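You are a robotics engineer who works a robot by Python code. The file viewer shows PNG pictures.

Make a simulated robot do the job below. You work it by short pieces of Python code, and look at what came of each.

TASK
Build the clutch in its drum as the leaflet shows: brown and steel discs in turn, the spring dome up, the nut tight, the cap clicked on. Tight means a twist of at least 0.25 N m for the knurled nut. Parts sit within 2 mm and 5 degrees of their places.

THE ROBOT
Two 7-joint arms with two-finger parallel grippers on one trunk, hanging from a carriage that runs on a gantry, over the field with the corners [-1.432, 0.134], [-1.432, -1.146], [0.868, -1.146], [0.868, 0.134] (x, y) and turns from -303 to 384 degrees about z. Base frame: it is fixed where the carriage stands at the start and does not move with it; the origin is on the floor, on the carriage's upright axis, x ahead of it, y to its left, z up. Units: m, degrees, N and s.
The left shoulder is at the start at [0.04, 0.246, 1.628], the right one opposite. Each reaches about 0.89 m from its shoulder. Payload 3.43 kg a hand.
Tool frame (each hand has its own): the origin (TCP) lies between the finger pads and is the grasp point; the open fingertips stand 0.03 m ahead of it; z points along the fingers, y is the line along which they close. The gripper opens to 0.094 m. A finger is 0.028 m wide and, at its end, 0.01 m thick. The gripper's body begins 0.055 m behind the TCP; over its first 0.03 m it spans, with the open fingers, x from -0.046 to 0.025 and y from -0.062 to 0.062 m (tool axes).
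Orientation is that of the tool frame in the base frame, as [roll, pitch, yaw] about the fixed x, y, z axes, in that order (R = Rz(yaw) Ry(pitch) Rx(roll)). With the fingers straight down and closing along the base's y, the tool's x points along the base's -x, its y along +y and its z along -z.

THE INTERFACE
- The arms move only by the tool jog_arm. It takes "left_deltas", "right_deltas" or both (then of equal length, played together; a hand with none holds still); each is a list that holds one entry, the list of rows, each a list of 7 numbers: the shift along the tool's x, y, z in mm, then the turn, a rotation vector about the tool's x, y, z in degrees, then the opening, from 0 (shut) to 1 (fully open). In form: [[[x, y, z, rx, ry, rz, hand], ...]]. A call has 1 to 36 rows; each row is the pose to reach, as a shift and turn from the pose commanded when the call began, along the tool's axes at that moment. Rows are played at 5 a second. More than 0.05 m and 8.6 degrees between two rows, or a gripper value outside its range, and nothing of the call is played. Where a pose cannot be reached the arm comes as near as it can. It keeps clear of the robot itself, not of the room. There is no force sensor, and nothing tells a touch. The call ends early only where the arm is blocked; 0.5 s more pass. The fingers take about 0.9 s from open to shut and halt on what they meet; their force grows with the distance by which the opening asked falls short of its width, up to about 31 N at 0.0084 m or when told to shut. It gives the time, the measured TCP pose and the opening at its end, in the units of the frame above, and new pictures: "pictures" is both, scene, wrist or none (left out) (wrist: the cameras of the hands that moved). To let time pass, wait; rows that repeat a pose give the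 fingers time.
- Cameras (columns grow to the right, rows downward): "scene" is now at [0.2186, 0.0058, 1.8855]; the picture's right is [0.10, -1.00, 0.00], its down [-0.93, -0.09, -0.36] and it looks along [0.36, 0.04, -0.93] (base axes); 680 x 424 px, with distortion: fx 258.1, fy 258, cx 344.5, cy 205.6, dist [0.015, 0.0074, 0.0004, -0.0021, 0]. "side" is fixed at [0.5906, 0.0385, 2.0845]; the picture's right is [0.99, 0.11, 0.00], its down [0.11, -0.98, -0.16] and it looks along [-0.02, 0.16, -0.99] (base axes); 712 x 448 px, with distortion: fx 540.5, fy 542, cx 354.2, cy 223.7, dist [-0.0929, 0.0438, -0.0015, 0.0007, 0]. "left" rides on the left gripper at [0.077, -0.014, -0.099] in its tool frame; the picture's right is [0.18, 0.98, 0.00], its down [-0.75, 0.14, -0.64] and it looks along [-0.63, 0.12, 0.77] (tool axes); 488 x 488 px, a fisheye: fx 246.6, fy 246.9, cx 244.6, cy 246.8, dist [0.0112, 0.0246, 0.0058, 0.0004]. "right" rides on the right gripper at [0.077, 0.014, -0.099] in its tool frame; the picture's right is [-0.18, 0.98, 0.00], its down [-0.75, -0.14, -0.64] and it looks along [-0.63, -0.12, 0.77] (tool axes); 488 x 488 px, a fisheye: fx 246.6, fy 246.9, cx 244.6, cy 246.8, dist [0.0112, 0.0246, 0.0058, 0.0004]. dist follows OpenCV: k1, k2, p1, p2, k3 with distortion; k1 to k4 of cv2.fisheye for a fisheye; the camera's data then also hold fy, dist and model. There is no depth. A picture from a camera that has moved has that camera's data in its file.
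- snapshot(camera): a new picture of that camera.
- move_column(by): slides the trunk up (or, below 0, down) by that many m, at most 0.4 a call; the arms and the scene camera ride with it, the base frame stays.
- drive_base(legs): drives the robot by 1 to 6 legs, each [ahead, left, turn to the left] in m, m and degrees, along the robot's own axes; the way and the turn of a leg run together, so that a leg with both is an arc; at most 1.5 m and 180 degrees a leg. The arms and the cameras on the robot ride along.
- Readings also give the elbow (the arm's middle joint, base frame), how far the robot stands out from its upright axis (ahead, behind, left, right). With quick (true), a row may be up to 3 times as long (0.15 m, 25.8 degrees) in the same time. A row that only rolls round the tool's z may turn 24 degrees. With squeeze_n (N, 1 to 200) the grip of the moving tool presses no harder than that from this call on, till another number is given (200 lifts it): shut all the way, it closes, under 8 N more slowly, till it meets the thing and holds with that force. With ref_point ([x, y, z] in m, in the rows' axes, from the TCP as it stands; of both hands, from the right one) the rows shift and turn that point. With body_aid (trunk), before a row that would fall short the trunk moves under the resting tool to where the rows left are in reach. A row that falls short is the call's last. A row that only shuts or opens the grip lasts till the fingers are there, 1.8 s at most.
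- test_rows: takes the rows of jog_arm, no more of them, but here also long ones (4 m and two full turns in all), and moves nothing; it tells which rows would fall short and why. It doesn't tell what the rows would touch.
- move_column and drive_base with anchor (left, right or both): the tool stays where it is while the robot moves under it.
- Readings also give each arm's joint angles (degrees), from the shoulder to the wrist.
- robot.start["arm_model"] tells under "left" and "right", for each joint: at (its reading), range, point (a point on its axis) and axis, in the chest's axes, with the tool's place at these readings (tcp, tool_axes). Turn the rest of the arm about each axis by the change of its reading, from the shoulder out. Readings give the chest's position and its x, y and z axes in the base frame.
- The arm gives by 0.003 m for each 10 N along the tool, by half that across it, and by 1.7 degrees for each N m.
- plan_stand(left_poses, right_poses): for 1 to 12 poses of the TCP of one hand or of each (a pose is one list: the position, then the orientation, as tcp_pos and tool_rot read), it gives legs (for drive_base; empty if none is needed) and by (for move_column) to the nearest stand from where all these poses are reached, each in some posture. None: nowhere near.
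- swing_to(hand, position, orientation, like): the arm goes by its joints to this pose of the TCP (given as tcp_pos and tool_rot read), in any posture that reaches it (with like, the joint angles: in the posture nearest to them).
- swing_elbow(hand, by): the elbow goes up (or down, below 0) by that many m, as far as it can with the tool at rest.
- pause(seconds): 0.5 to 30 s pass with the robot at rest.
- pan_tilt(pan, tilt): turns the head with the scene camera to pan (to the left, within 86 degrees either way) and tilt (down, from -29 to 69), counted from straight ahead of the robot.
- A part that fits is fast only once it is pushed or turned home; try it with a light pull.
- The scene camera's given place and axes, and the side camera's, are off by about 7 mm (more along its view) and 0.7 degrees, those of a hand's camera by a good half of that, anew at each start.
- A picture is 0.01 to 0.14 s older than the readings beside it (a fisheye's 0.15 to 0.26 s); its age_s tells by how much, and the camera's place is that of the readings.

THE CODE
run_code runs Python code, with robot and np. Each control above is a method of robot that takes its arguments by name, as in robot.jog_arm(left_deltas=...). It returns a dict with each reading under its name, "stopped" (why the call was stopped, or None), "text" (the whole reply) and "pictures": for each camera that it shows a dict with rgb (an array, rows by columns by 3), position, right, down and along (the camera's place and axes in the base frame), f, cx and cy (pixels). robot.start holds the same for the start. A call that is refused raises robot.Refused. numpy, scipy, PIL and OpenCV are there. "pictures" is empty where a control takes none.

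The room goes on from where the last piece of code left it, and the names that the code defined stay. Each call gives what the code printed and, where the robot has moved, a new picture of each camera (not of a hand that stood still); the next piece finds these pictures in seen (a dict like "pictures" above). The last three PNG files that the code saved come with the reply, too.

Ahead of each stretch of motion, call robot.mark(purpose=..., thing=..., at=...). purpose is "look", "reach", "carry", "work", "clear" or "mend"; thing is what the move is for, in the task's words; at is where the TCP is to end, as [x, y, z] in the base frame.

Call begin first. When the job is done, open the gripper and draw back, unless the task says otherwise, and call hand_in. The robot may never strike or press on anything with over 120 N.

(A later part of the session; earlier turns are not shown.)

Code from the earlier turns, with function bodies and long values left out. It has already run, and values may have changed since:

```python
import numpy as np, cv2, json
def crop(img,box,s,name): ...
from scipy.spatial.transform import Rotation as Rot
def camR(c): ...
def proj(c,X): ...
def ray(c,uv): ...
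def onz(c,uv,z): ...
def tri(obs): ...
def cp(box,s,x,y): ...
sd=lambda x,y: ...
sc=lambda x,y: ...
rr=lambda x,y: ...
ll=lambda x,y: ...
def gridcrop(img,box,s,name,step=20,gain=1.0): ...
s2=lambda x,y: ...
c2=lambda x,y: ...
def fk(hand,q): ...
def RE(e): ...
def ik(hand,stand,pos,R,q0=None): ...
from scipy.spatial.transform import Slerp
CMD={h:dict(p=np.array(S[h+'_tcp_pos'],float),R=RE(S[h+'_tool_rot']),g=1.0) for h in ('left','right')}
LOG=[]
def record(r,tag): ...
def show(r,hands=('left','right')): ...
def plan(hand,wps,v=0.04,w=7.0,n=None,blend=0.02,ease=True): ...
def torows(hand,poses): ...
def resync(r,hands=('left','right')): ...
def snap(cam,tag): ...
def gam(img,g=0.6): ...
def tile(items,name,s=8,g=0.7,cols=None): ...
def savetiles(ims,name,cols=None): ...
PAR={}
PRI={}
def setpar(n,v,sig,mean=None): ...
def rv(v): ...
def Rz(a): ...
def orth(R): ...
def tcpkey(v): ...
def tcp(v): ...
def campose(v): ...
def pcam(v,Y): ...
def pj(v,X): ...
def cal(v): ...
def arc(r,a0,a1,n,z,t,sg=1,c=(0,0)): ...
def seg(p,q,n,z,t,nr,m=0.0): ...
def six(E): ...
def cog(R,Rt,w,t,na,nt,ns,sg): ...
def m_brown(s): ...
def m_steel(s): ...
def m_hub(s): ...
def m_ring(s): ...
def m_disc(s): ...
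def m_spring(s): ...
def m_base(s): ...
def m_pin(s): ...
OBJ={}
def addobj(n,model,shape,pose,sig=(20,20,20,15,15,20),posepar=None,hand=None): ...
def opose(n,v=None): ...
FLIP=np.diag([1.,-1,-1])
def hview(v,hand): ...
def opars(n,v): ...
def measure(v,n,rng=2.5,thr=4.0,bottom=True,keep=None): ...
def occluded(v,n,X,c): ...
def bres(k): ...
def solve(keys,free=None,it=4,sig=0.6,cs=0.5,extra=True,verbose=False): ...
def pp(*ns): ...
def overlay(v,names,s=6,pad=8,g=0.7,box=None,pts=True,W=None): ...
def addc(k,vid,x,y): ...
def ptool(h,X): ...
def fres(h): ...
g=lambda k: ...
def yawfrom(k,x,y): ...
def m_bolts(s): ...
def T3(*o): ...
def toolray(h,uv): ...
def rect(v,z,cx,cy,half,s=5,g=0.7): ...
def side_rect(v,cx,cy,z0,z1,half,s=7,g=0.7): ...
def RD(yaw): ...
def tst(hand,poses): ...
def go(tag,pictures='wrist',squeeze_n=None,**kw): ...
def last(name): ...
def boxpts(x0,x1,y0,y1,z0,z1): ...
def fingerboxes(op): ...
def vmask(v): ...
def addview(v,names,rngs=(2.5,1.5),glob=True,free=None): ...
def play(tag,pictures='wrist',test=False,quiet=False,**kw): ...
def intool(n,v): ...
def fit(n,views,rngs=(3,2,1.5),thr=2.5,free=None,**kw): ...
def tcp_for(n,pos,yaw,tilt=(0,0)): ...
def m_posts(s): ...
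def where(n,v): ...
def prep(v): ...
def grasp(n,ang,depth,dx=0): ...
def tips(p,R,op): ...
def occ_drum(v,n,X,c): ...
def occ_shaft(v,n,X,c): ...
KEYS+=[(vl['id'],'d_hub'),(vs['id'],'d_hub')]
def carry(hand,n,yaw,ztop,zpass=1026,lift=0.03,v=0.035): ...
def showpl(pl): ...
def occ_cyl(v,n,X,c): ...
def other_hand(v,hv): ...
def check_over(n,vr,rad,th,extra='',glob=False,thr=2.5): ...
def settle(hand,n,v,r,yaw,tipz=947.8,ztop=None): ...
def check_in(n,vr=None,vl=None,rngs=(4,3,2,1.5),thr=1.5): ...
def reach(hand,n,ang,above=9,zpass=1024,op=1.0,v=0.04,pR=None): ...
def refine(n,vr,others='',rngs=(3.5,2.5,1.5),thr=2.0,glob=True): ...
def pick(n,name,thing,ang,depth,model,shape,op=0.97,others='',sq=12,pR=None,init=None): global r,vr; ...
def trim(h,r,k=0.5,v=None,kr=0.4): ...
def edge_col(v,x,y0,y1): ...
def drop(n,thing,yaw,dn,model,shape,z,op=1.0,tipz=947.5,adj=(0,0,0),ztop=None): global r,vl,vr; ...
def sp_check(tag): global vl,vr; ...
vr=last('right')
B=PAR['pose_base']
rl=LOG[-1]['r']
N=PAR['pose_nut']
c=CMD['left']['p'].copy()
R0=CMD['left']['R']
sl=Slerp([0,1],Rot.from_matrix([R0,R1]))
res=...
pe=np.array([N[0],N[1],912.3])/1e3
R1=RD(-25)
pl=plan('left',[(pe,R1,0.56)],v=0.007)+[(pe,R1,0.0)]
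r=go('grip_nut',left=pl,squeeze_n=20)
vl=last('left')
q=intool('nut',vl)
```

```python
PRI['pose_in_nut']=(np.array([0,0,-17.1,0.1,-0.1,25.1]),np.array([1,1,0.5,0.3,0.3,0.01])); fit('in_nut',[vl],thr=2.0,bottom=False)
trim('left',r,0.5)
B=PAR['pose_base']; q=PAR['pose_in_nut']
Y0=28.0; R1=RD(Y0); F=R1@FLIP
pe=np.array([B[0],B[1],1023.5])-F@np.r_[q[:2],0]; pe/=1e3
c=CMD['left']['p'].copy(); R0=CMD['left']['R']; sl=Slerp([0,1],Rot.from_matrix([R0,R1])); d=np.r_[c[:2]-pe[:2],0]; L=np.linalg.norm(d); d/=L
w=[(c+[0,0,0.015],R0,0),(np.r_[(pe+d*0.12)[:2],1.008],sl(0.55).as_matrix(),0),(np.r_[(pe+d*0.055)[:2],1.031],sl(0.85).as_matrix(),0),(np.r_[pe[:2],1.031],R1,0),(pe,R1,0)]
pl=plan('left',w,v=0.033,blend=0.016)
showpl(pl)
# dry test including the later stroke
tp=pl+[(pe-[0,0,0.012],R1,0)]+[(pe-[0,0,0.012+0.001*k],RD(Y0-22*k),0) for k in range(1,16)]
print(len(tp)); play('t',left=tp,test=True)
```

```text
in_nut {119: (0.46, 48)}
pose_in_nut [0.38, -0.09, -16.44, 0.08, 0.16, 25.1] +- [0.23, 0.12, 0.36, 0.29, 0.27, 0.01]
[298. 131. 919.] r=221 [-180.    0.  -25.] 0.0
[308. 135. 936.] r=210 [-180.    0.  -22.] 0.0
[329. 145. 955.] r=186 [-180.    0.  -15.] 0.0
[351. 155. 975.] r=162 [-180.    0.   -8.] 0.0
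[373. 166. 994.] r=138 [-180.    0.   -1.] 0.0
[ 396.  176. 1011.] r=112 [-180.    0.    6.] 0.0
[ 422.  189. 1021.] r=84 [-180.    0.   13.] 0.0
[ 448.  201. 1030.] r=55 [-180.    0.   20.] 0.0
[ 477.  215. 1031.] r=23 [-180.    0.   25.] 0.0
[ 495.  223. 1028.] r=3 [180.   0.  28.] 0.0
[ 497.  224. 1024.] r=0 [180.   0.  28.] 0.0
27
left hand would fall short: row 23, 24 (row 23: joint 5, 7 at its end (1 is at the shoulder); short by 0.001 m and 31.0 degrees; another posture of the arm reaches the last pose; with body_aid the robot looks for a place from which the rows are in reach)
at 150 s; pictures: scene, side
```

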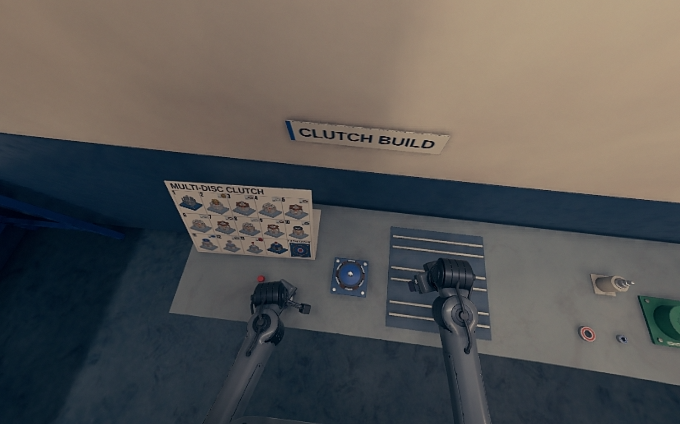

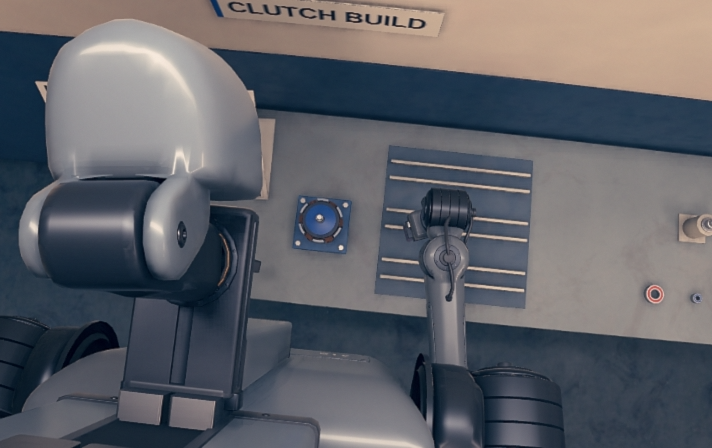

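```python
am=robot.start['arm_model']['left']
print(am if not isinstance(am,dict) else {k:(v if k!='joints' else [(j['at'],j['range']) for j in v]) for k,v in am.items()})
print(r['text'])
for L_ in LOG:
    rr=L_['r']
    if 'left_tcp_pos' in rr and abs(rr['left_tcp_pos'][0]-0.498)<0.02: print(L_['tag'],rr['left_tcp_pos'],rr['left_tool_rot'],rr['left_joint angles'],rr.get("left joints allow a turn about the tool's z of"))
```

```text
{'at': [-31.87, 7.38, -9.93, 135.38, 4.24, -102.8, 8.18], 'range': [[-66.0, 170.0], [-23.0, 147.0], [-147.0, 147.0], [2.0, 144.0], [-84.0, 84.0], [-115.0, 115.0], [-172.0, 172.0]], 'point': [[0.04, 0.1732, 0.0], [0.04, 0.2462, 0.0], [-0.0132, 0.2592, -0.0856], [-0.1116, 0.2844, -0.3022], [0.1647, 0.2235, -0.2702], [0.2401, 0.2126, -0.2529], [0.2401, 0.2126, -0.3079]], 'axis': [[0.0, -1.0, 0.0], [0.8492, 0.0, -0.528], [0.5237, -0.1285, 0.8422], [-0.2133, -0.9768, -0.0164], [-0.2192, 0.0315, 0.9752], [-0.1423, -0.9898, 0.0], [0.0001, 0.0, 1.0]], 'slides': [False, False, False, False, False, False, False], 'tcp': [0.2401, 0.2126, -0.4429], 'tool_axes': [[-1.0, 0.0001, 0.0001], [0.0001, 1.0, 0.0], [-0.0001, 0.0, -1.0]]}
clock: 150.4
left_tcp_pos: [0.2972, 0.1296, 0.912]
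left_tool_rot: [-179.9, 0.2, -25.1]
left_opening: 0.0375
left_joint angles: [-29.0, -1.5, -9.6, 100.8, 19.4, -71.2, 53.4]
left_elbow: [0.2723, -0.1984, 1.2435]
right_tcp_pos: [0.7223, 0.2178, 1.0284]
right_tool_rot: [-180.0, 0.2, -70.1]
right_opening: 0.075
right_joint angles: [-19.9, 2.5, -5.9, 114.2, 6.0, -94.0, -18.8]
right_elbow: [0.7583, -0.1411, 1.2243]
left joints allow a turn about the tool's z of: [360.0, -30.0]
trunk travel left (down, up): [-0.706, 0.075]
robot x, y, heading: [0.5018, -0.1004, 90.9]
stands out: [0.364, 0.166, 0.305, 0.311]
chest position: [0.5006, -0.0997, 1.5521]
chest axes: [[-0.0142, 0.9999, 0.0], [-0.9999, -0.0142, 0.0], [0.0, 0.0, 1.0]]
head pan, tilt: [5.6, 68.8]
hub_over [0.4972, 0.2231, 1.042] [-179.7, 0.1, -119.7] [-3.3, 0.6, -37.7, 101.2, -9.8, -98.3, 16.8] [120.0, -210.0]
hub_low [0.4978, 0.2234, 0.9976] [179.9, 0.1, -120.1] [-2.2, 1.6, -39.1, 94.1, -9.4, -91.3, 17.6] [250.0, -230.0]
hub_hex [0.4975, 0.2237, 0.9856] [179.9, 0.2, -120.1] [-1.8, 1.7, -39.5, 91.9, -9.2, -89.3, 17.9] [330.0, -180.0]
hub_seat [0.4969, 0.2237, 0.9625] [179.9, 0.2, -120.1] [-1.0, 1.8, -40.2, 87.7, -8.8, -85.6, 18.1] [330.0, -130.0]
hub_rel [0.4996, 0.2237, 0.9616] [179.8, 0.1, -120.1] [-0.9, 1.8, -40.2, 87.5, -8.8, -85.4, 18.1] [330.0, -140.0]
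at 150 s; pictures: none, as the robot has not moved
```

```python
def torows(hand,poses):
    c=CMD[hand]; out=[]; prev=np.zeros(3)
    for p,R,g in poses:
        v=Rot.from_matrix(c['R'].T@R).as_rotvec(degrees=True); a=np.linalg.norm(v)
        if np.linalg.norm(prev)>120:
            ax=v/a if a>5 else prev/np.linalg.norm(prev)
            v=min([v+ax*360*k for k in (-2,-1,0,1,2)],key=lambda x:np.linalg.norm(x-prev))
        prev=v; out.append([*map(float,c['R'].T@(p-c['p'])*1000),*map(float,v),float(np.clip(g,0,1))])
    return out
tp=pl+[(pe-[0,0,0.012],R1,0)]+[(pe-[0,0,0.012+0.001*k],RD(Y0-22*k),0) for k in range(1,23)]
print(np.round(torows('left',tp))[:,5]); play('t',left=tp,test=True)
tp=pl+[(pe-[0,0,0.012],R1,0)]+[(pe-[0,0,0.012],RD(Y0+10*k),0) for k in range(1,18)]
play('t',left=tp,test=True)
```

```text
[  0.  -3. -10. -17. -24. -31. -38. -45. -50. -53. -53. -53. -31.  -9.
  13.  35.  57.  79. 101. 123. 145. 167. 189. 211. 233. 255. 277. 299.
 321. 343. 365. 387. 409. 431.]
Traceback (most recent call last):
  File "code98", line 11, in <module>
    print(np.round(torows('left',tp))[:,5]); play('t',left=tp,test=True)
                                             ~~~~^^^^^^^^^^^^^^^^^^^^^^^
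  File "code21", line 39, in play
    r=robot.test_rows(**args); print(r['text']); return r
Refused: 408.95928137957503 is not a number from -400 to 400
at 150 s; pictures: none, as the robot has not moved
```

```python
tp=pl+[(pe-[0,0,0.012],R1,0)]+[(pe-[0,0,0.012+0.001*k],RD(Y0-22*k),0) for k in range(1,21)]
play('t',left=tp,test=True)
tp=pl+[(pe-[0,0,0.012],R1,0)]+[(pe-[0,0,0.012],RD(Y0+10*k),0) for k in range(1,18)]
_=play('t',left=tp,test=True)
```

```text
left hand would fall short: row 31, 32 (row 31: joint 5, 7 at its end (1 is at the shoulder); short by 0.002 m and 7.0 degrees; another posture of the arm reaches the last pose; with body_aid the robot looks for a place from which the rows are in reach)
left hand would fall short: row 21, 22, 23, 24, 25, 26, 27, 28, 29 (row 21: joint 5, 7 at its end (1 is at the shoulder); short by 0.001 m and 9.0 degrees; another posture of the arm reaches the last pose; with body_aid the robot looks for a place from which the rows are in reach)
at 150 s; pictures: scene, side
```

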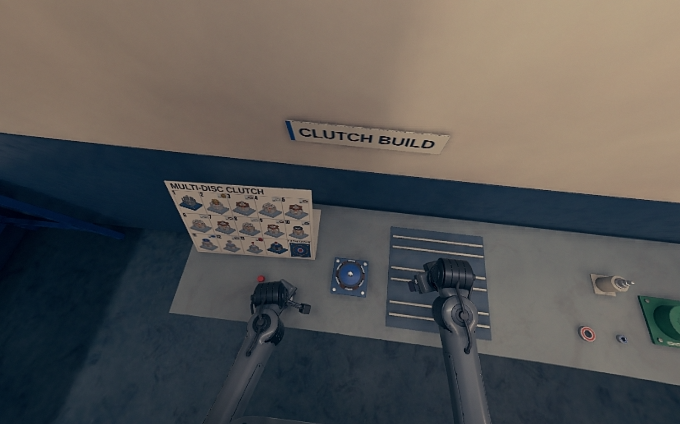

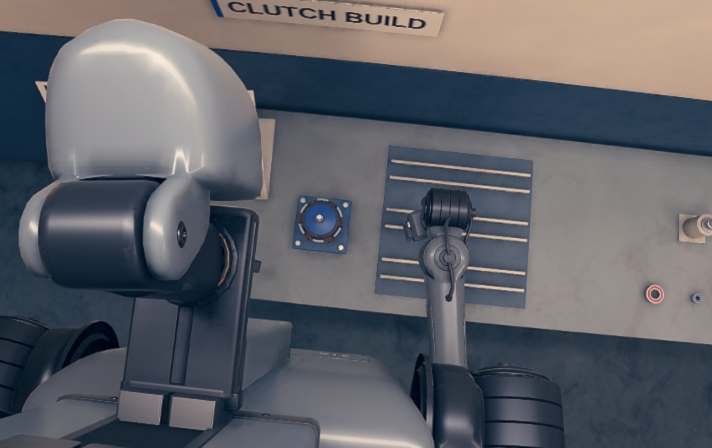

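```python
robot.mark(purpose='carry',thing='knurled nut',at=list(pe))
r=go('nut_over',left=pl+[pl[-1]])
def nut_check(tag,n='in_nut',rad=19.5,th=15.6,fitn=True):
    global vl,vr
    vl=last('left'); vl['held']=[(n,rad,-th,0)]
    vr=snap('right',tag); prep(vr); other_hand(vr,vl); vr['held']=vl['held']
    print(addview(vl,'base posts d_sp',rngs=(3,2,1.5))); print(addview(vr,'base posts',rngs=(2,1.5)))
    if fitn: fit(n,[vl,vr],thr=2.0,bottom=False)
    where(n,vl); pp(tcpkey(vl),tcpkey(vr)); print('tcp',np.round(tcp(vl)[0],1))
    savetiles([overlay(vl,[n,'pin','d_sp','posts'],W=800,pad=10,g=0.6),overlay(vr,[n,'pin','d_sp','posts'],W=800,pad=10,g=0.6)],'a.png')
nut_check('nut_over')
```

```text
t 152.9 stopped None
left [0.496  0.2247 1.0241] [180.0, 0.1, 28.1] open 0.0373 meas-cmd mm [-1.4  0.7  0.6] deg [-0.05  0.09  0.1 ] q [6.3, 2.3, -57.7, 92.0, 61.2, -97.6, 113.8]
chest [0.5005, -0.0998, 1.5521]
{'base': (0.27, 39), 'posts': (0.17, 59), 'd_sp': (0.31, 25)}
{'base': (0.24, 27), 'posts': (0.5, 76)}
in_nut {120: (0.64, 46), 121: (1.0, 2)}
pose_in_nut [0.3, -0.05, -16.8, 0.06, 0.0, 25.1] +- [0.24, 0.15, 0.39, 0.29, 0.28, 0.01]
in_nut rel. drum axis [-2.32  1.02] z 1008.7 lean [0.09 0.04] yaw -6.84
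tcp_left_64 [-0.97, -0.12, 1.63, -0.04, -0.03, -0.05] +- [0.16, 0.16, 0.3, 0.09, 0.09, 0.08]
tcp_right_64 [0.95, 0.74, 0.25, 0.09, 0.04, -0.09] +- [0.42, 0.41, 0.48, 0.1, 0.09, 0.09]
tcp [ 495.2  225.1 1025.5]
at 153 s; pictures: scene, left, side, a.png
```

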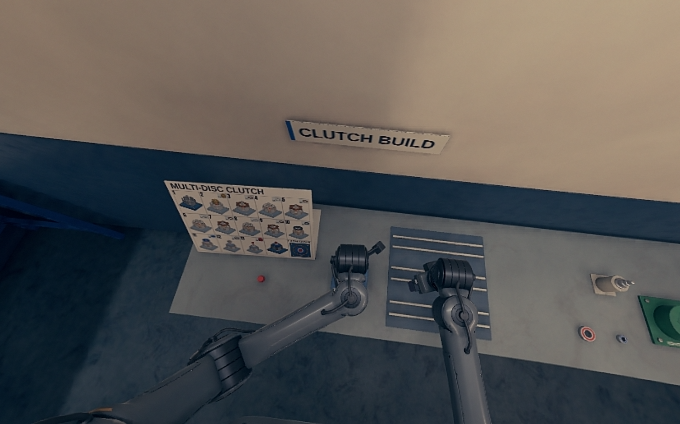

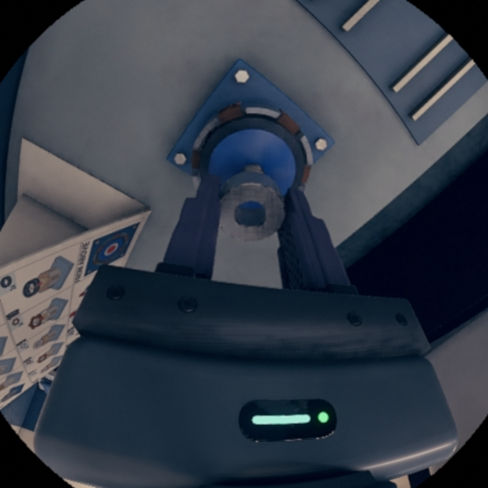

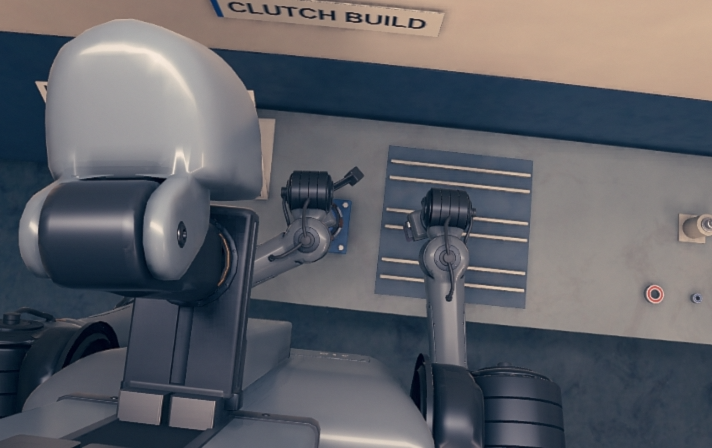

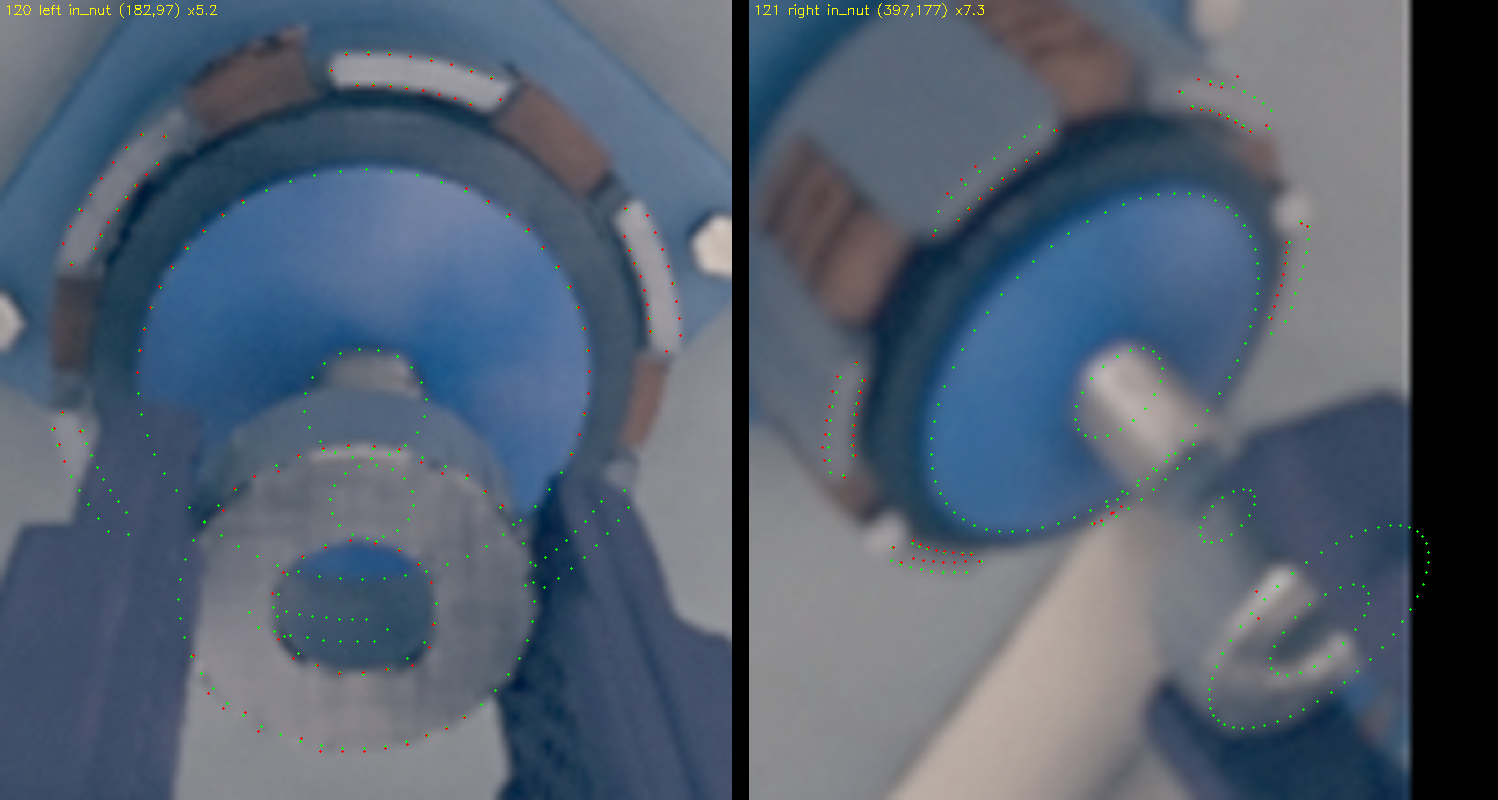

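```python
trim('left',r,1.0,vl)
q=PAR['pose_in_nut']
def nut_tcp(zb,yaw,n='in_nut',th=15.6):
    q=PAR[OBJ[n]['pose']]; R=RD(yaw); F=R@FLIP
    return (np.array([B[0],B[1],zb+th])-F@q[:3])/1e3,R
p1,R1=nut_tcp(988.5,28); p2,_=nut_tcp(980.0,28)
robot.mark(purpose='carry',thing='knurled nut',at=list(p2))
pl=plan('left',[(p1,R1,0),(p2,R1,0)],v=0.005,blend=0.002)
showpl(pl)
r=go('nut_pin',left=pl+[pl[-1]])
nut_check('nut_pin')
```

```text
[ 496.  225. 1024.] r=2 [180.   0.  28.] 0.0
[ 497.  224. 1022.] r=1 [180.   0.  28.] 0.0
[ 497.  224. 1017.] r=0 [180.   0.  28.] 0.0
[ 497.  224. 1014.] r=0 [180.   0.  28.] 0.0
[ 497.  224. 1012.] r=0 [180.   0.  28.] 0.0
t 154.2 stopped None
left [0.4985 0.2247 1.0103] [180.0, 0.0, 28.0] open 0.0373 meas-cmd mm [ 1.   0.7 -2.1] deg [0. 0. 0.] q [4.3, 0.2, -55.3, 89.7, 60.5, -94.3, 112.0]
chest [0.5006, -0.0997, 1.5521]
{'base': (0.29, 37), 'posts': (0.2, 55), 'd_sp': (0.34, 16)}
{'base': (0.22, 27), 'posts': (0.39, 63)}
in_nut {122: (0.63, 46), 123: (1.0, 4)}
pose_in_nut [0.52, 0.07, -16.37, 0.01, 0.03, 25.1] +- [0.23, 0.14, 0.38, 0.29, 0.28, 0.01]
in_nut rel. drum axis [1.86 0.05] z 995.0 lean [0.02 0.04] yaw -6.88
tcp_left_65 [0.39, -0.8, 1.19, -0.04, -0.01, 0.01] +- [0.14, 0.14, 0.3, 0.09, 0.09, 0.08]
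tcp_right_65 [0.48, 0.23, 0.34, 0.05, 0.08, -0.04] +- [0.42, 0.41, 0.48, 0.1, 0.09, 0.09]
tcp [ 499.2  223.9 1011.3]
at 154 s; pictures: scene, left, side, a.png
```

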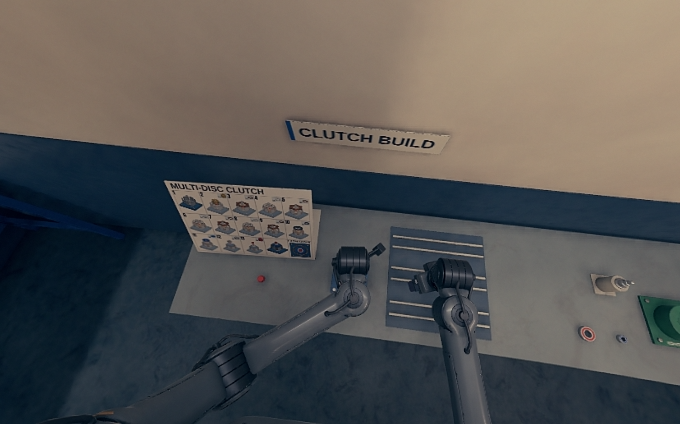

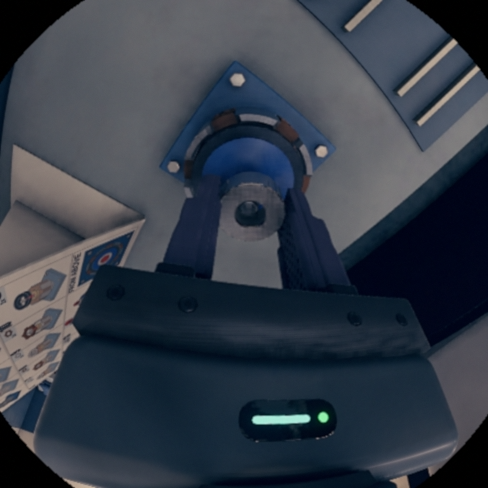

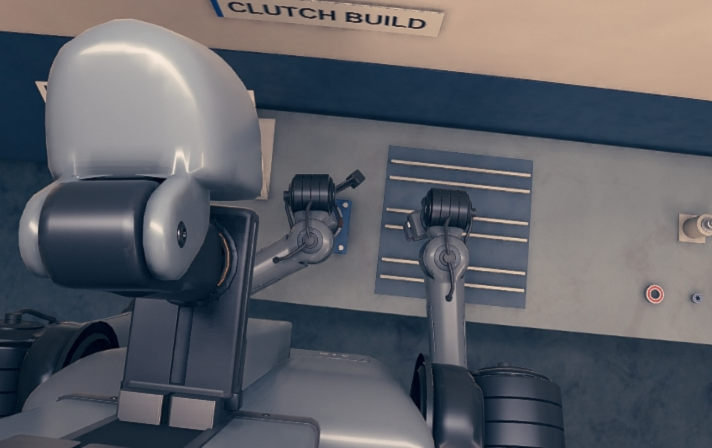

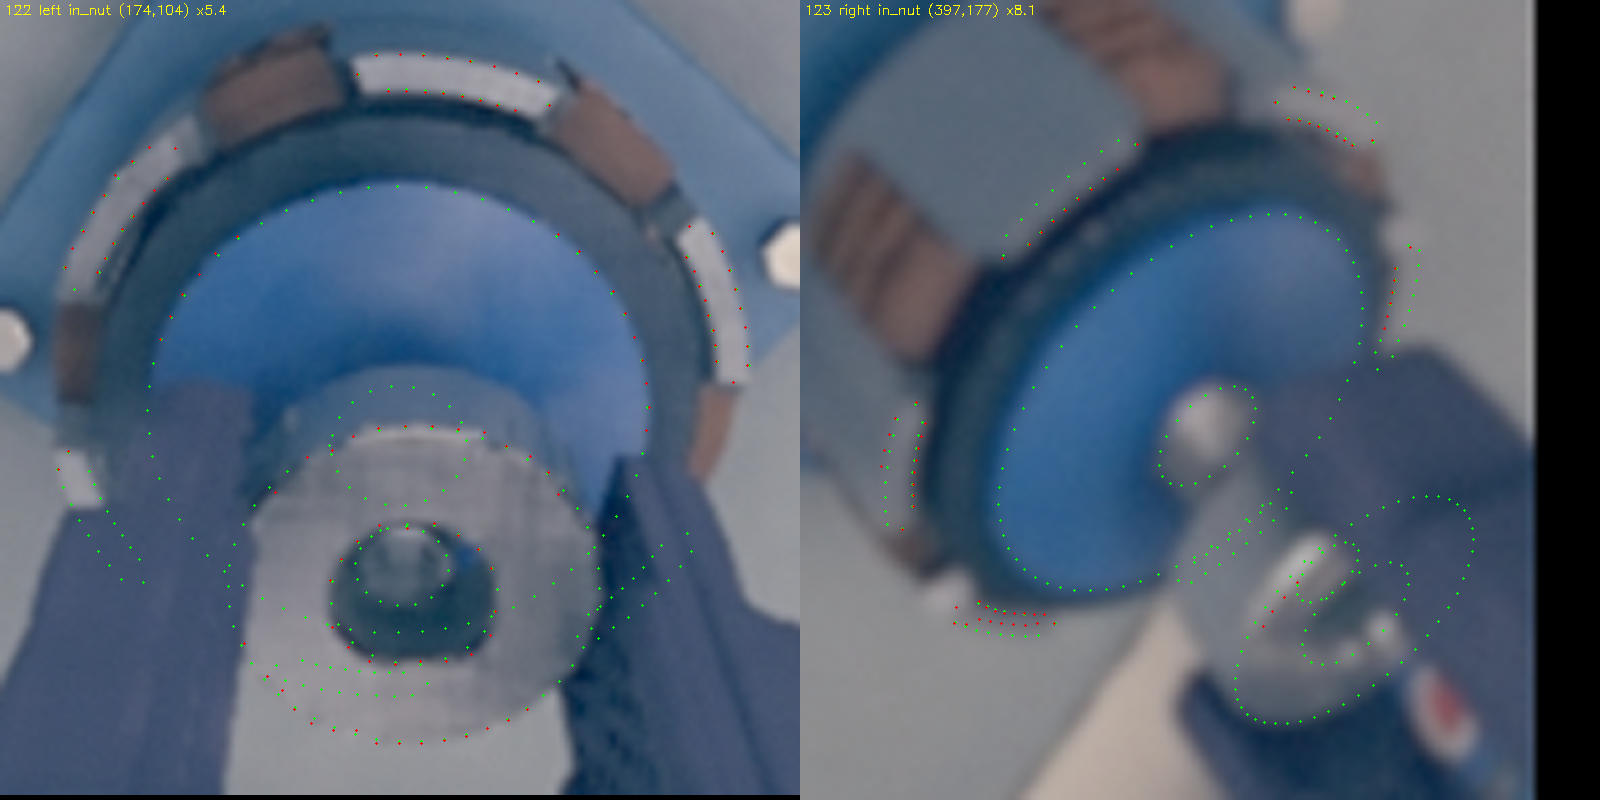

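```python
PRI['pose_in_nut']=(np.array([0.3,0,-16.8,0.0,0.0,25.1]),np.array([.3,.2,0.3,0.2,0.2,0.01])); fit('in_nut',[vl],thr=2.0,bottom=False); where('in_nut',vl)
trim('left',r,1.0,vl)
p1,R1=nut_tcp(978.8,28); p2,_=nut_tcp(975.0,28)
print(np.round((p1-CMD['left']['p'])*1e3,2))
robot.mark(purpose='carry',thing='knurled nut',at=list(p2))
pl=[(p1,R1,0),((p1+p2)/2,R1,0),(p2,R1,0),(p2,R1,0)]
r=go('nut_on',left=pl)
nut_check('nut_on')
```

```text
in_nut {122: (0.65, 47)}
pose_in_nut [0.38, -0.01, -16.66, -0.03, 0.08, 25.1] +- [0.16, 0.11, 0.24, 0.2, 0.19, 0.01]
in_nut rel. drum axis [ 1.77 -0.09] z 994.7 lean [0.05 0.1 ] yaw -6.88
[-1.77  0.08 -0.26]
t 155.3 stopped None
left [0.4981 0.2235 1.0063] [179.9, 0.0, 28.0] open 0.0373 meas-cmd mm [ 0.7 -0.4 -1. ] deg [-0.09 -0.05  0.  ] q [3.6, -0.1, -54.4, 89.4, 60.2, -93.5, 111.4]
chest [0.5006, -0.0997, 1.5521]
{'base': (0.27, 37), 'posts': (0.22, 56), 'd_sp': (0.32, 15)}
{'base': (0.22, 27), 'posts': (0.4, 61)}
in_nut {124: (0.61, 47), 125: (1.0, 5)}
pose_in_nut [0.43, 0.0, -16.7, -0.03, 0.08, 25.1] +- [0.15, 0.11, 0.24, 0.2, 0.19, 0.01]
in_nut rel. drum axis [ 0.09 -0.21] z 990.3 lean [0.05 0.16] yaw -6.91
tcp_left_66 [-0.54, 0.07, 0.66, -0.01, 0.04, -0.02] +- [0.13, 0.13, 0.29, 0.09, 0.09, 0.08]
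tcp_right_66 [0.5, 0.26, 0.33, 0.06, 0.07, -0.02] +- [0.43, 0.41, 0.48, 0.1, 0.09, 0.09]
tcp [ 497.5  223.7 1007. ]
at 155 s; pictures: scene, left, side, a.png
```

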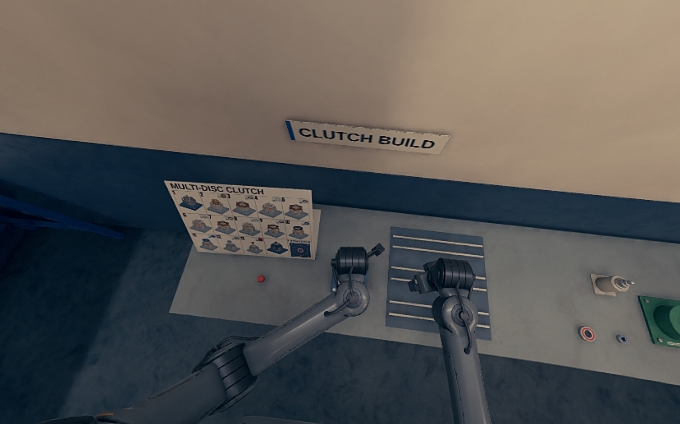

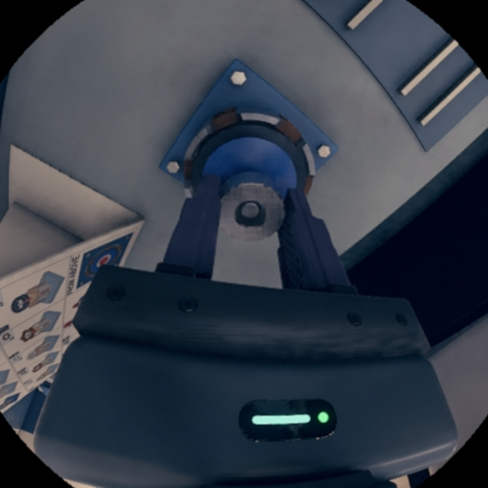

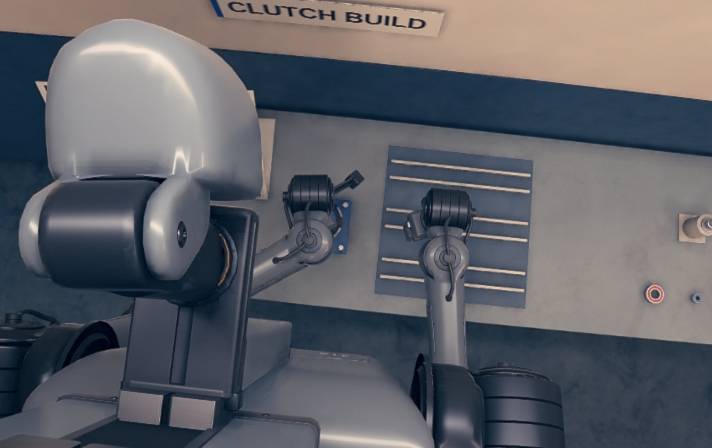

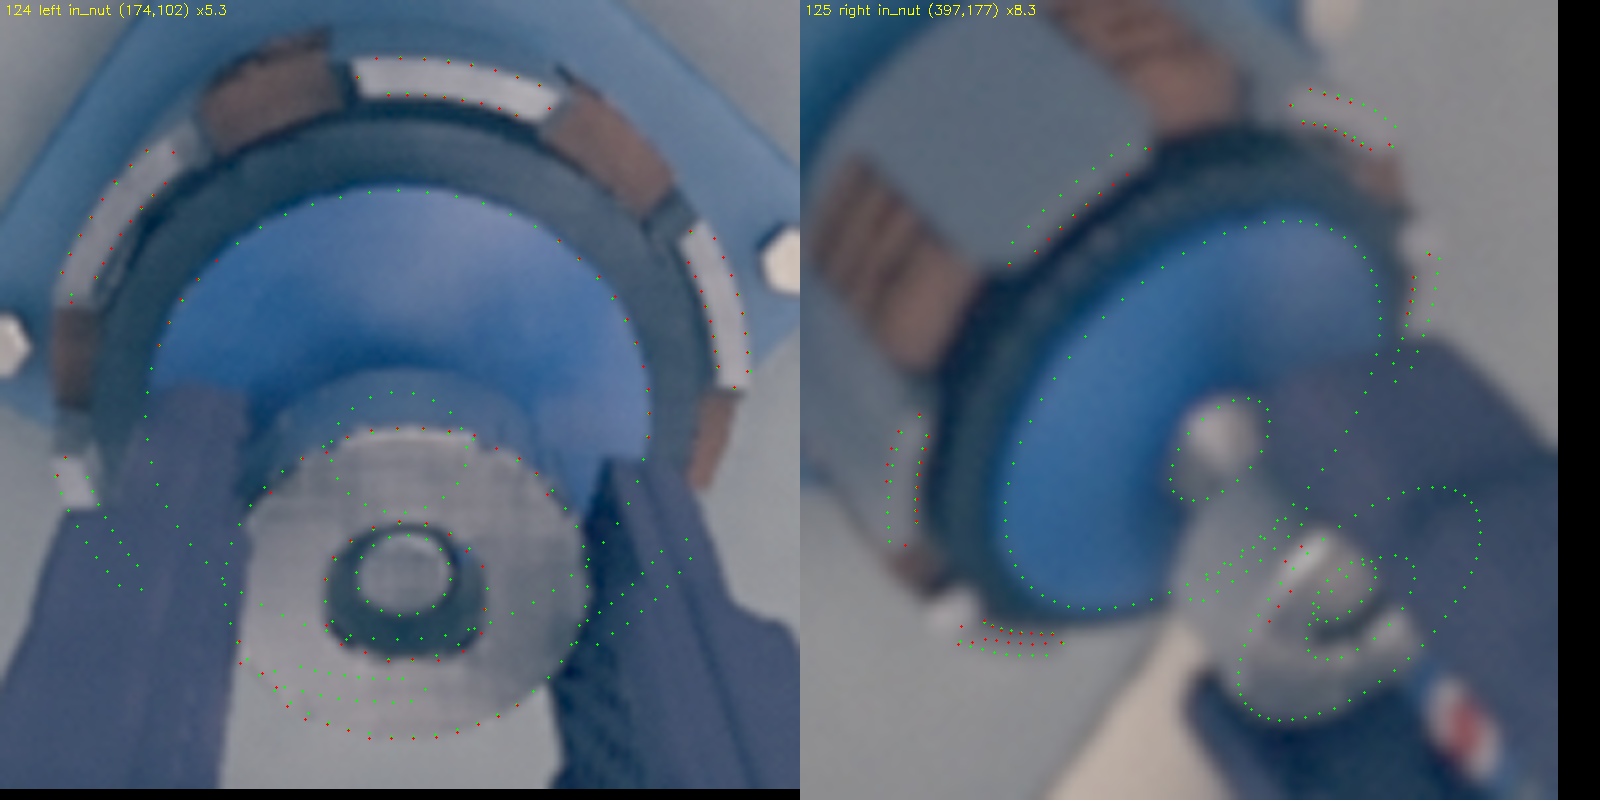

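```python
trim('left',r,1.0,vl)
off=np.array(r['left_tcp_pos'])-CMD['left']['p']
pend,_=nut_tcp(959.0,28)
robot.mark(purpose='carry',thing='knurled nut',at=list(pend))
for zb in (968.5,962.5):
    p2,R1=nut_tcp(zb,28); c=CMD['left']['p']
    r=go('nut_down',left=[(c+(p2-c)*0.5,R1,0),(p2,R1,0),(p2,R1,0)])
    dz=(r['left_tcp_pos'][2]-p2[2]-off[2])*1e3; print('held up by',round(dz,1))
    if dz>1.5: break
nut_check('nut_down')
```

```text
t 156.0 stopped None
left [0.4977 0.2232 1.0006] [179.9, 0.0, 28.0] open 0.0373 meas-cmd mm [ 0.3 -0.7 -0.2] deg [-0.09 -0.05  0.  ] q [2.7, -1.1, -53.0, 88.3, 59.6, -91.9, 110.6]
chest [0.5006, -0.0997, 1.5521]
held up by 0.5
t 156.7 stopped None
left [0.4977 0.2245 0.9972] [180.0, 0.0, 28.1] open 0.0373 meas-cmd mm [0.3 0.6 2.4] deg [0.  0.  0.1] q [2.1, -1.7, -52.0, 87.6, 59.2, -90.8, 110.1]
chest [0.5004, -0.0998, 1.5524]
held up by 3.1
{'base': (0.28, 36), 'posts': (0.28, 63), 'd_sp': (0.39, 11)}
{'base': (0.25, 27), 'posts': (0.44, 59)}
in_nut {127: (0.6, 41), 128: (0.86, 8)}
pose_in_nut [0.68, -0.03, -16.77, -0.01, 0.03, 25.1] +- [0.15, 0.12, 0.23, 0.2, 0.19, 0.01]
in_nut rel. drum axis [0.2  0.17] z 980.1 lean [0.03 0.04] yaw -6.81
tcp_left_68 [-0.44, -0.51, -0.32, -0.02, 0.01, -0.01] +- [0.11, 0.12, 0.26, 0.09, 0.09, 0.08]
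tcp_right_68 [0.65, 0.5, 0.45, 0.05, 0.1, -0.09] +- [0.43, 0.41, 0.48, 0.1, 0.09, 0.09]
tcp [497.4 224.  996.8]
at 157 s; pictures: scene, left, side, a.png
```

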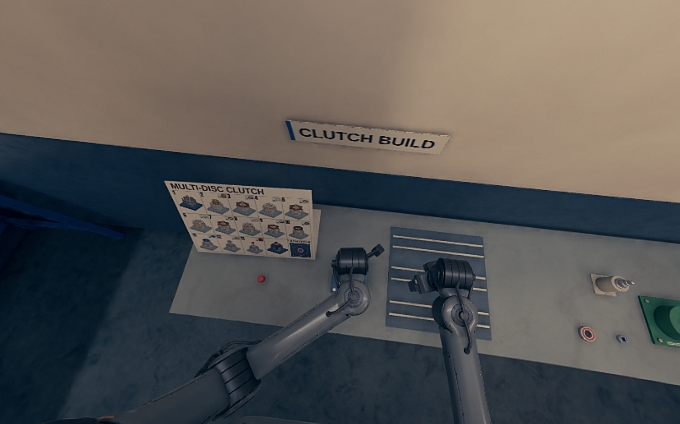

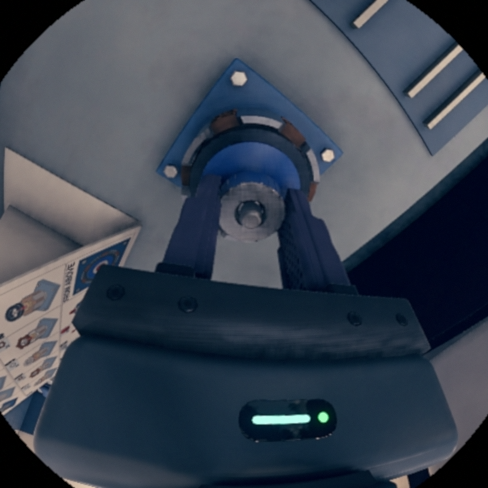

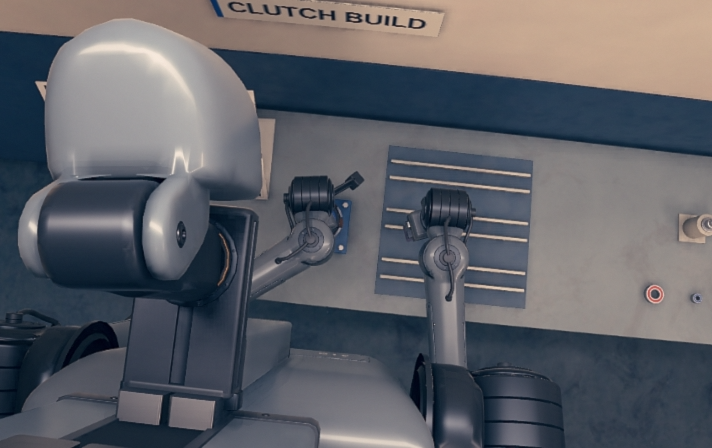

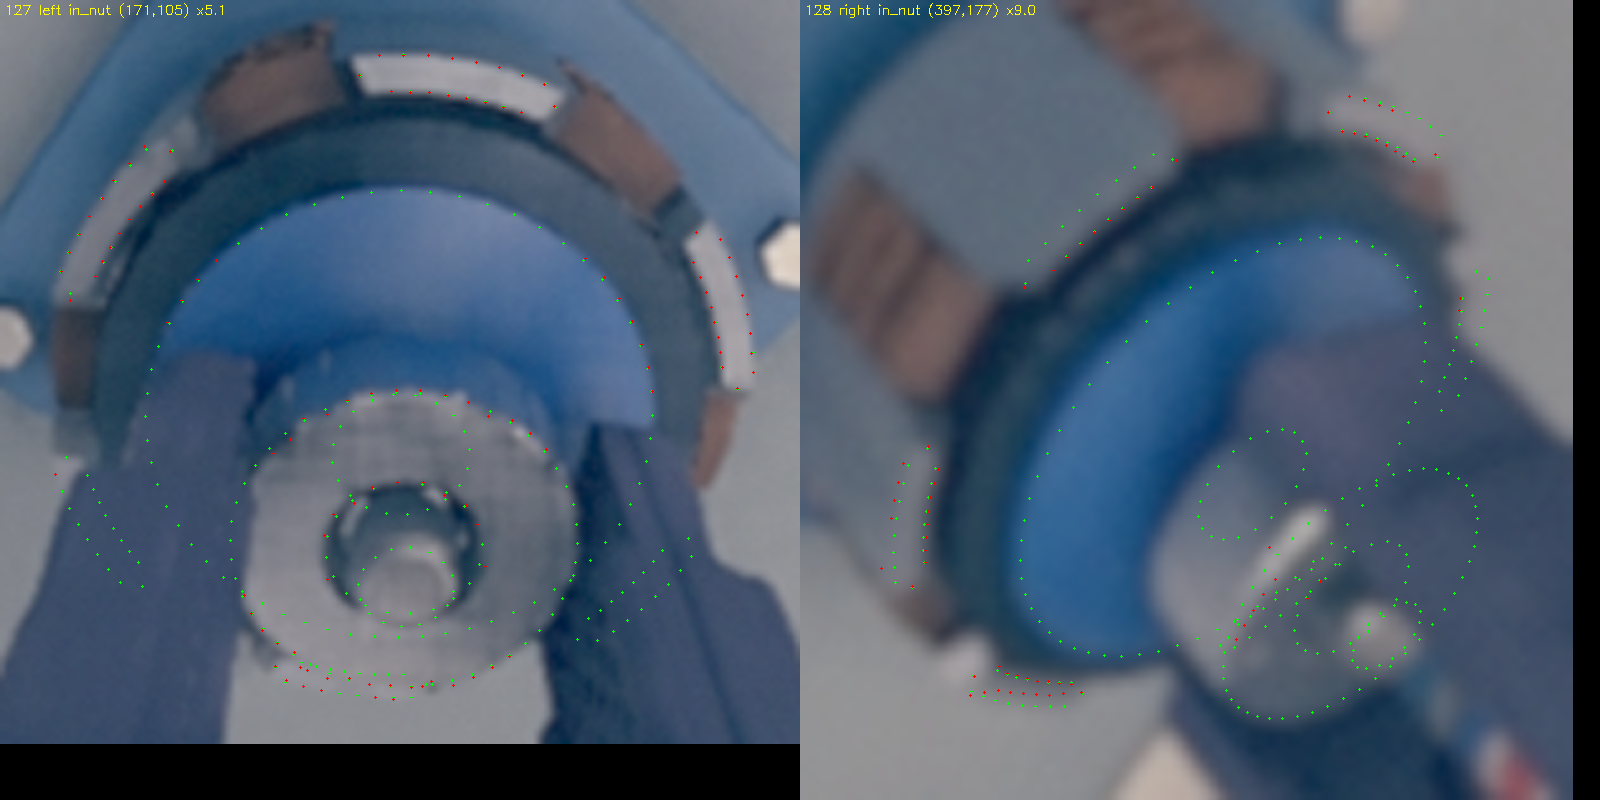

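```python
def stroke(y0,y1,dz,step=18,g=0.0,dxy=(0,0)):
    n=int(np.ceil(abs(y1-y0)/step))+1
    vel=np.ones(n); vel[0]=vel[-1]=0.5; u=np.cumsum(vel)/vel.sum()
    c=CMD['left']['p'].copy(); Rc=CMD['left']['R']; q=PAR['pose_in_nut']
    ax=c+(Rc@FLIP)@np.r_[q[:2],0]/1e3
    out=[]
    for t in u:
        R=Rz((y1-y0)*t)@Rc
        out.append((ax-(R@FLIP)@np.r_[q[:2],0]/1e3+np.r_[dxy[0],dxy[1],dz]*t/1e3,R,g))
    return out
YAW=28
pl=stroke(28,-122,-1.5)
robot.mark(purpose='work',thing='knurled nut',at=list(pl[-1][0]))
r=go('nut_t1',left=pl+[pl[-1]]); YAW=-122
nut_check('nut_t1')
```

```text
t 159.1 stopped None
left [0.4991 0.2238 0.9957] [179.9, 0.0, -121.8] open 0.0373 meas-cmd mm [ 0.7 -1.   2.4] deg [0.05 0.08 0.2 ] q [-1.9, 1.4, -39.0, 93.1, -10.7, -90.9, 17.1]
chest [0.5006, -0.0991, 1.5522]
{'base': (0.78, 14), 'posts': (0.43, 70), 'd_sp': (0.5, 13)}
{'base': (0.25, 27), 'posts': (0.48, 69)}
in_nut {129: (0.6, 41)}
pose_in_nut [0.64, -0.2, -16.71, 0.01, 0.09, 25.1] +- [0.16, 0.12, 0.24, 0.2, 0.19, 0.01]
in_nut rel. drum axis [-0.17 -0.22] z 979.4 lean [ 0.02 -0.17] yaw 23.28
tcp_left_69 [-0.65, 0.49, 0.17, 0.05, -0.0, -0.03] +- [0.12, 0.12, 0.23, 0.11, 0.11, 0.11]
tcp_right_69 [0.9, -0.26, -0.11, 0.02, 0.03, -0.01] +- [0.43, 0.41, 0.48, 0.1, 0.09, 0.09]
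tcp [498.1 224.3 996.1]
at 159 s; pictures: scene, left, side, a.png
```

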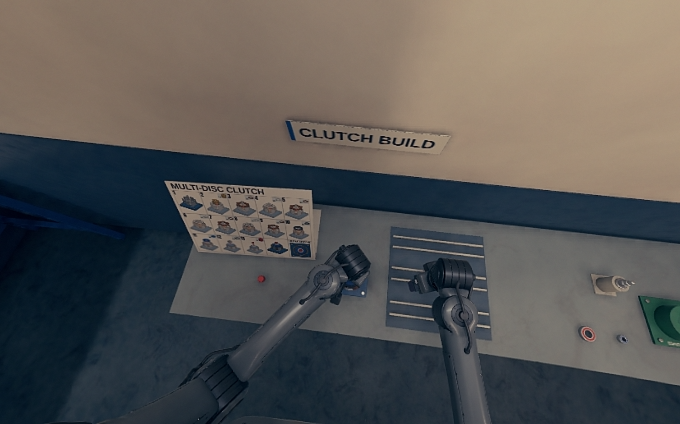

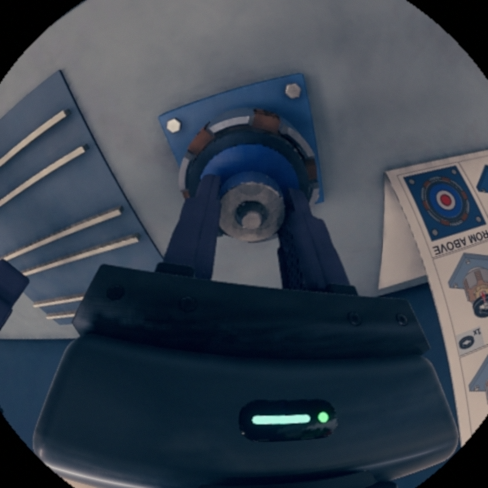

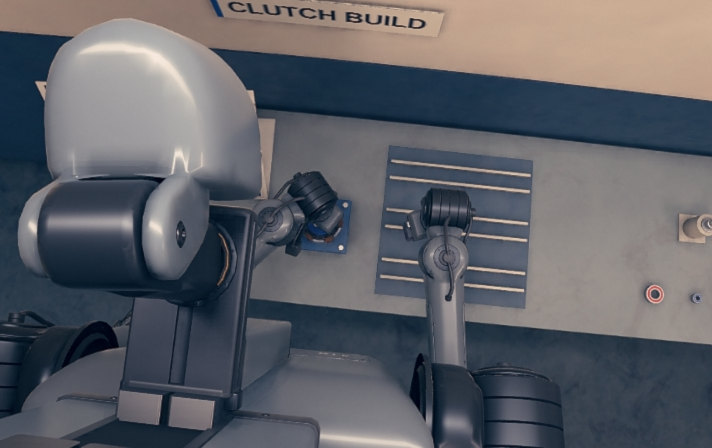

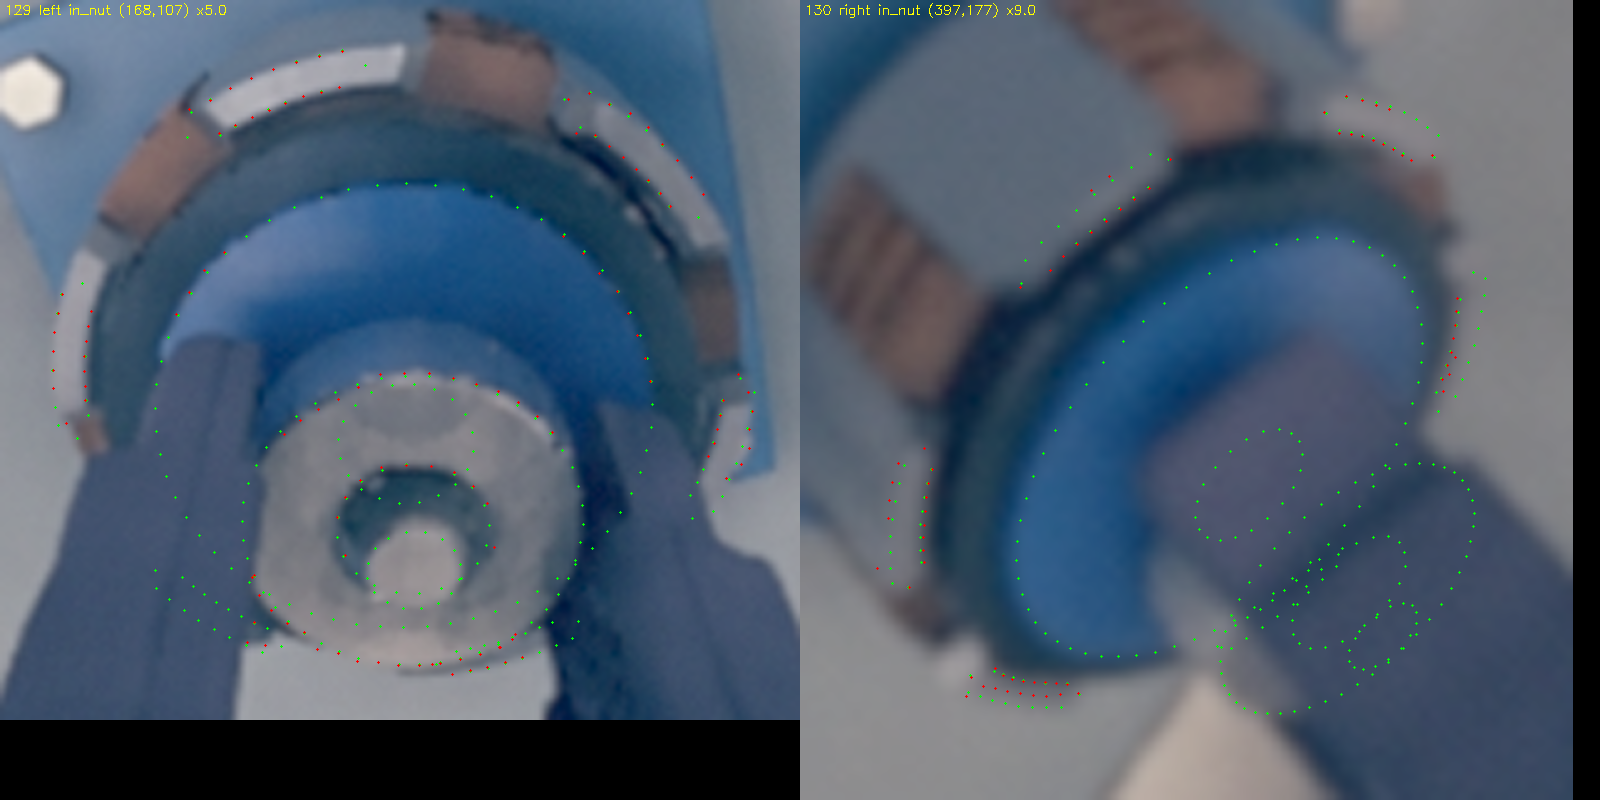

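```python
KEYS[:]=[k for k in KEYS if k[0]!=129]
PAR[tcpkey(vl)][:]=0
v=snap('left','nut_t1b'); prep(v); print(v.get('age_s'), tcpkey(v))
nut_check('nut_t1b')
```

```text
0.245 tcp_left_69
{'base': (0.8, 13), 'posts': (0.44, 71), 'd_sp': (0.51, 13)}
{'base': (0.28, 27), 'posts': (0.45, 67)}
in_nut {131: (0.58, 41), 132: (0.98, 1)}
pose_in_nut [0.68, -0.2, -16.68, 0.02, 0.1, 25.1] +- [0.15, 0.12, 0.24, 0.2, 0.19, 0.01]
in_nut rel. drum axis [-0.18 -0.24] z 979.4 lean [ 0.02 -0.18] yaw 23.29
tcp_left_69 [-0.64, 0.49, 0.18, 0.05, -0.0, -0.02] +- [0.13, 0.12, 0.23, 0.11, 0.11, 0.11]
tcp_right_69 [0.88, -0.28, -0.11, 0.03, 0.03, -0.01] +- [0.42, 0.41, 0.48, 0.1, 0.09, 0.09]
tcp [498.1 224.3 996.1]
at 159 s; pictures: a.png
```

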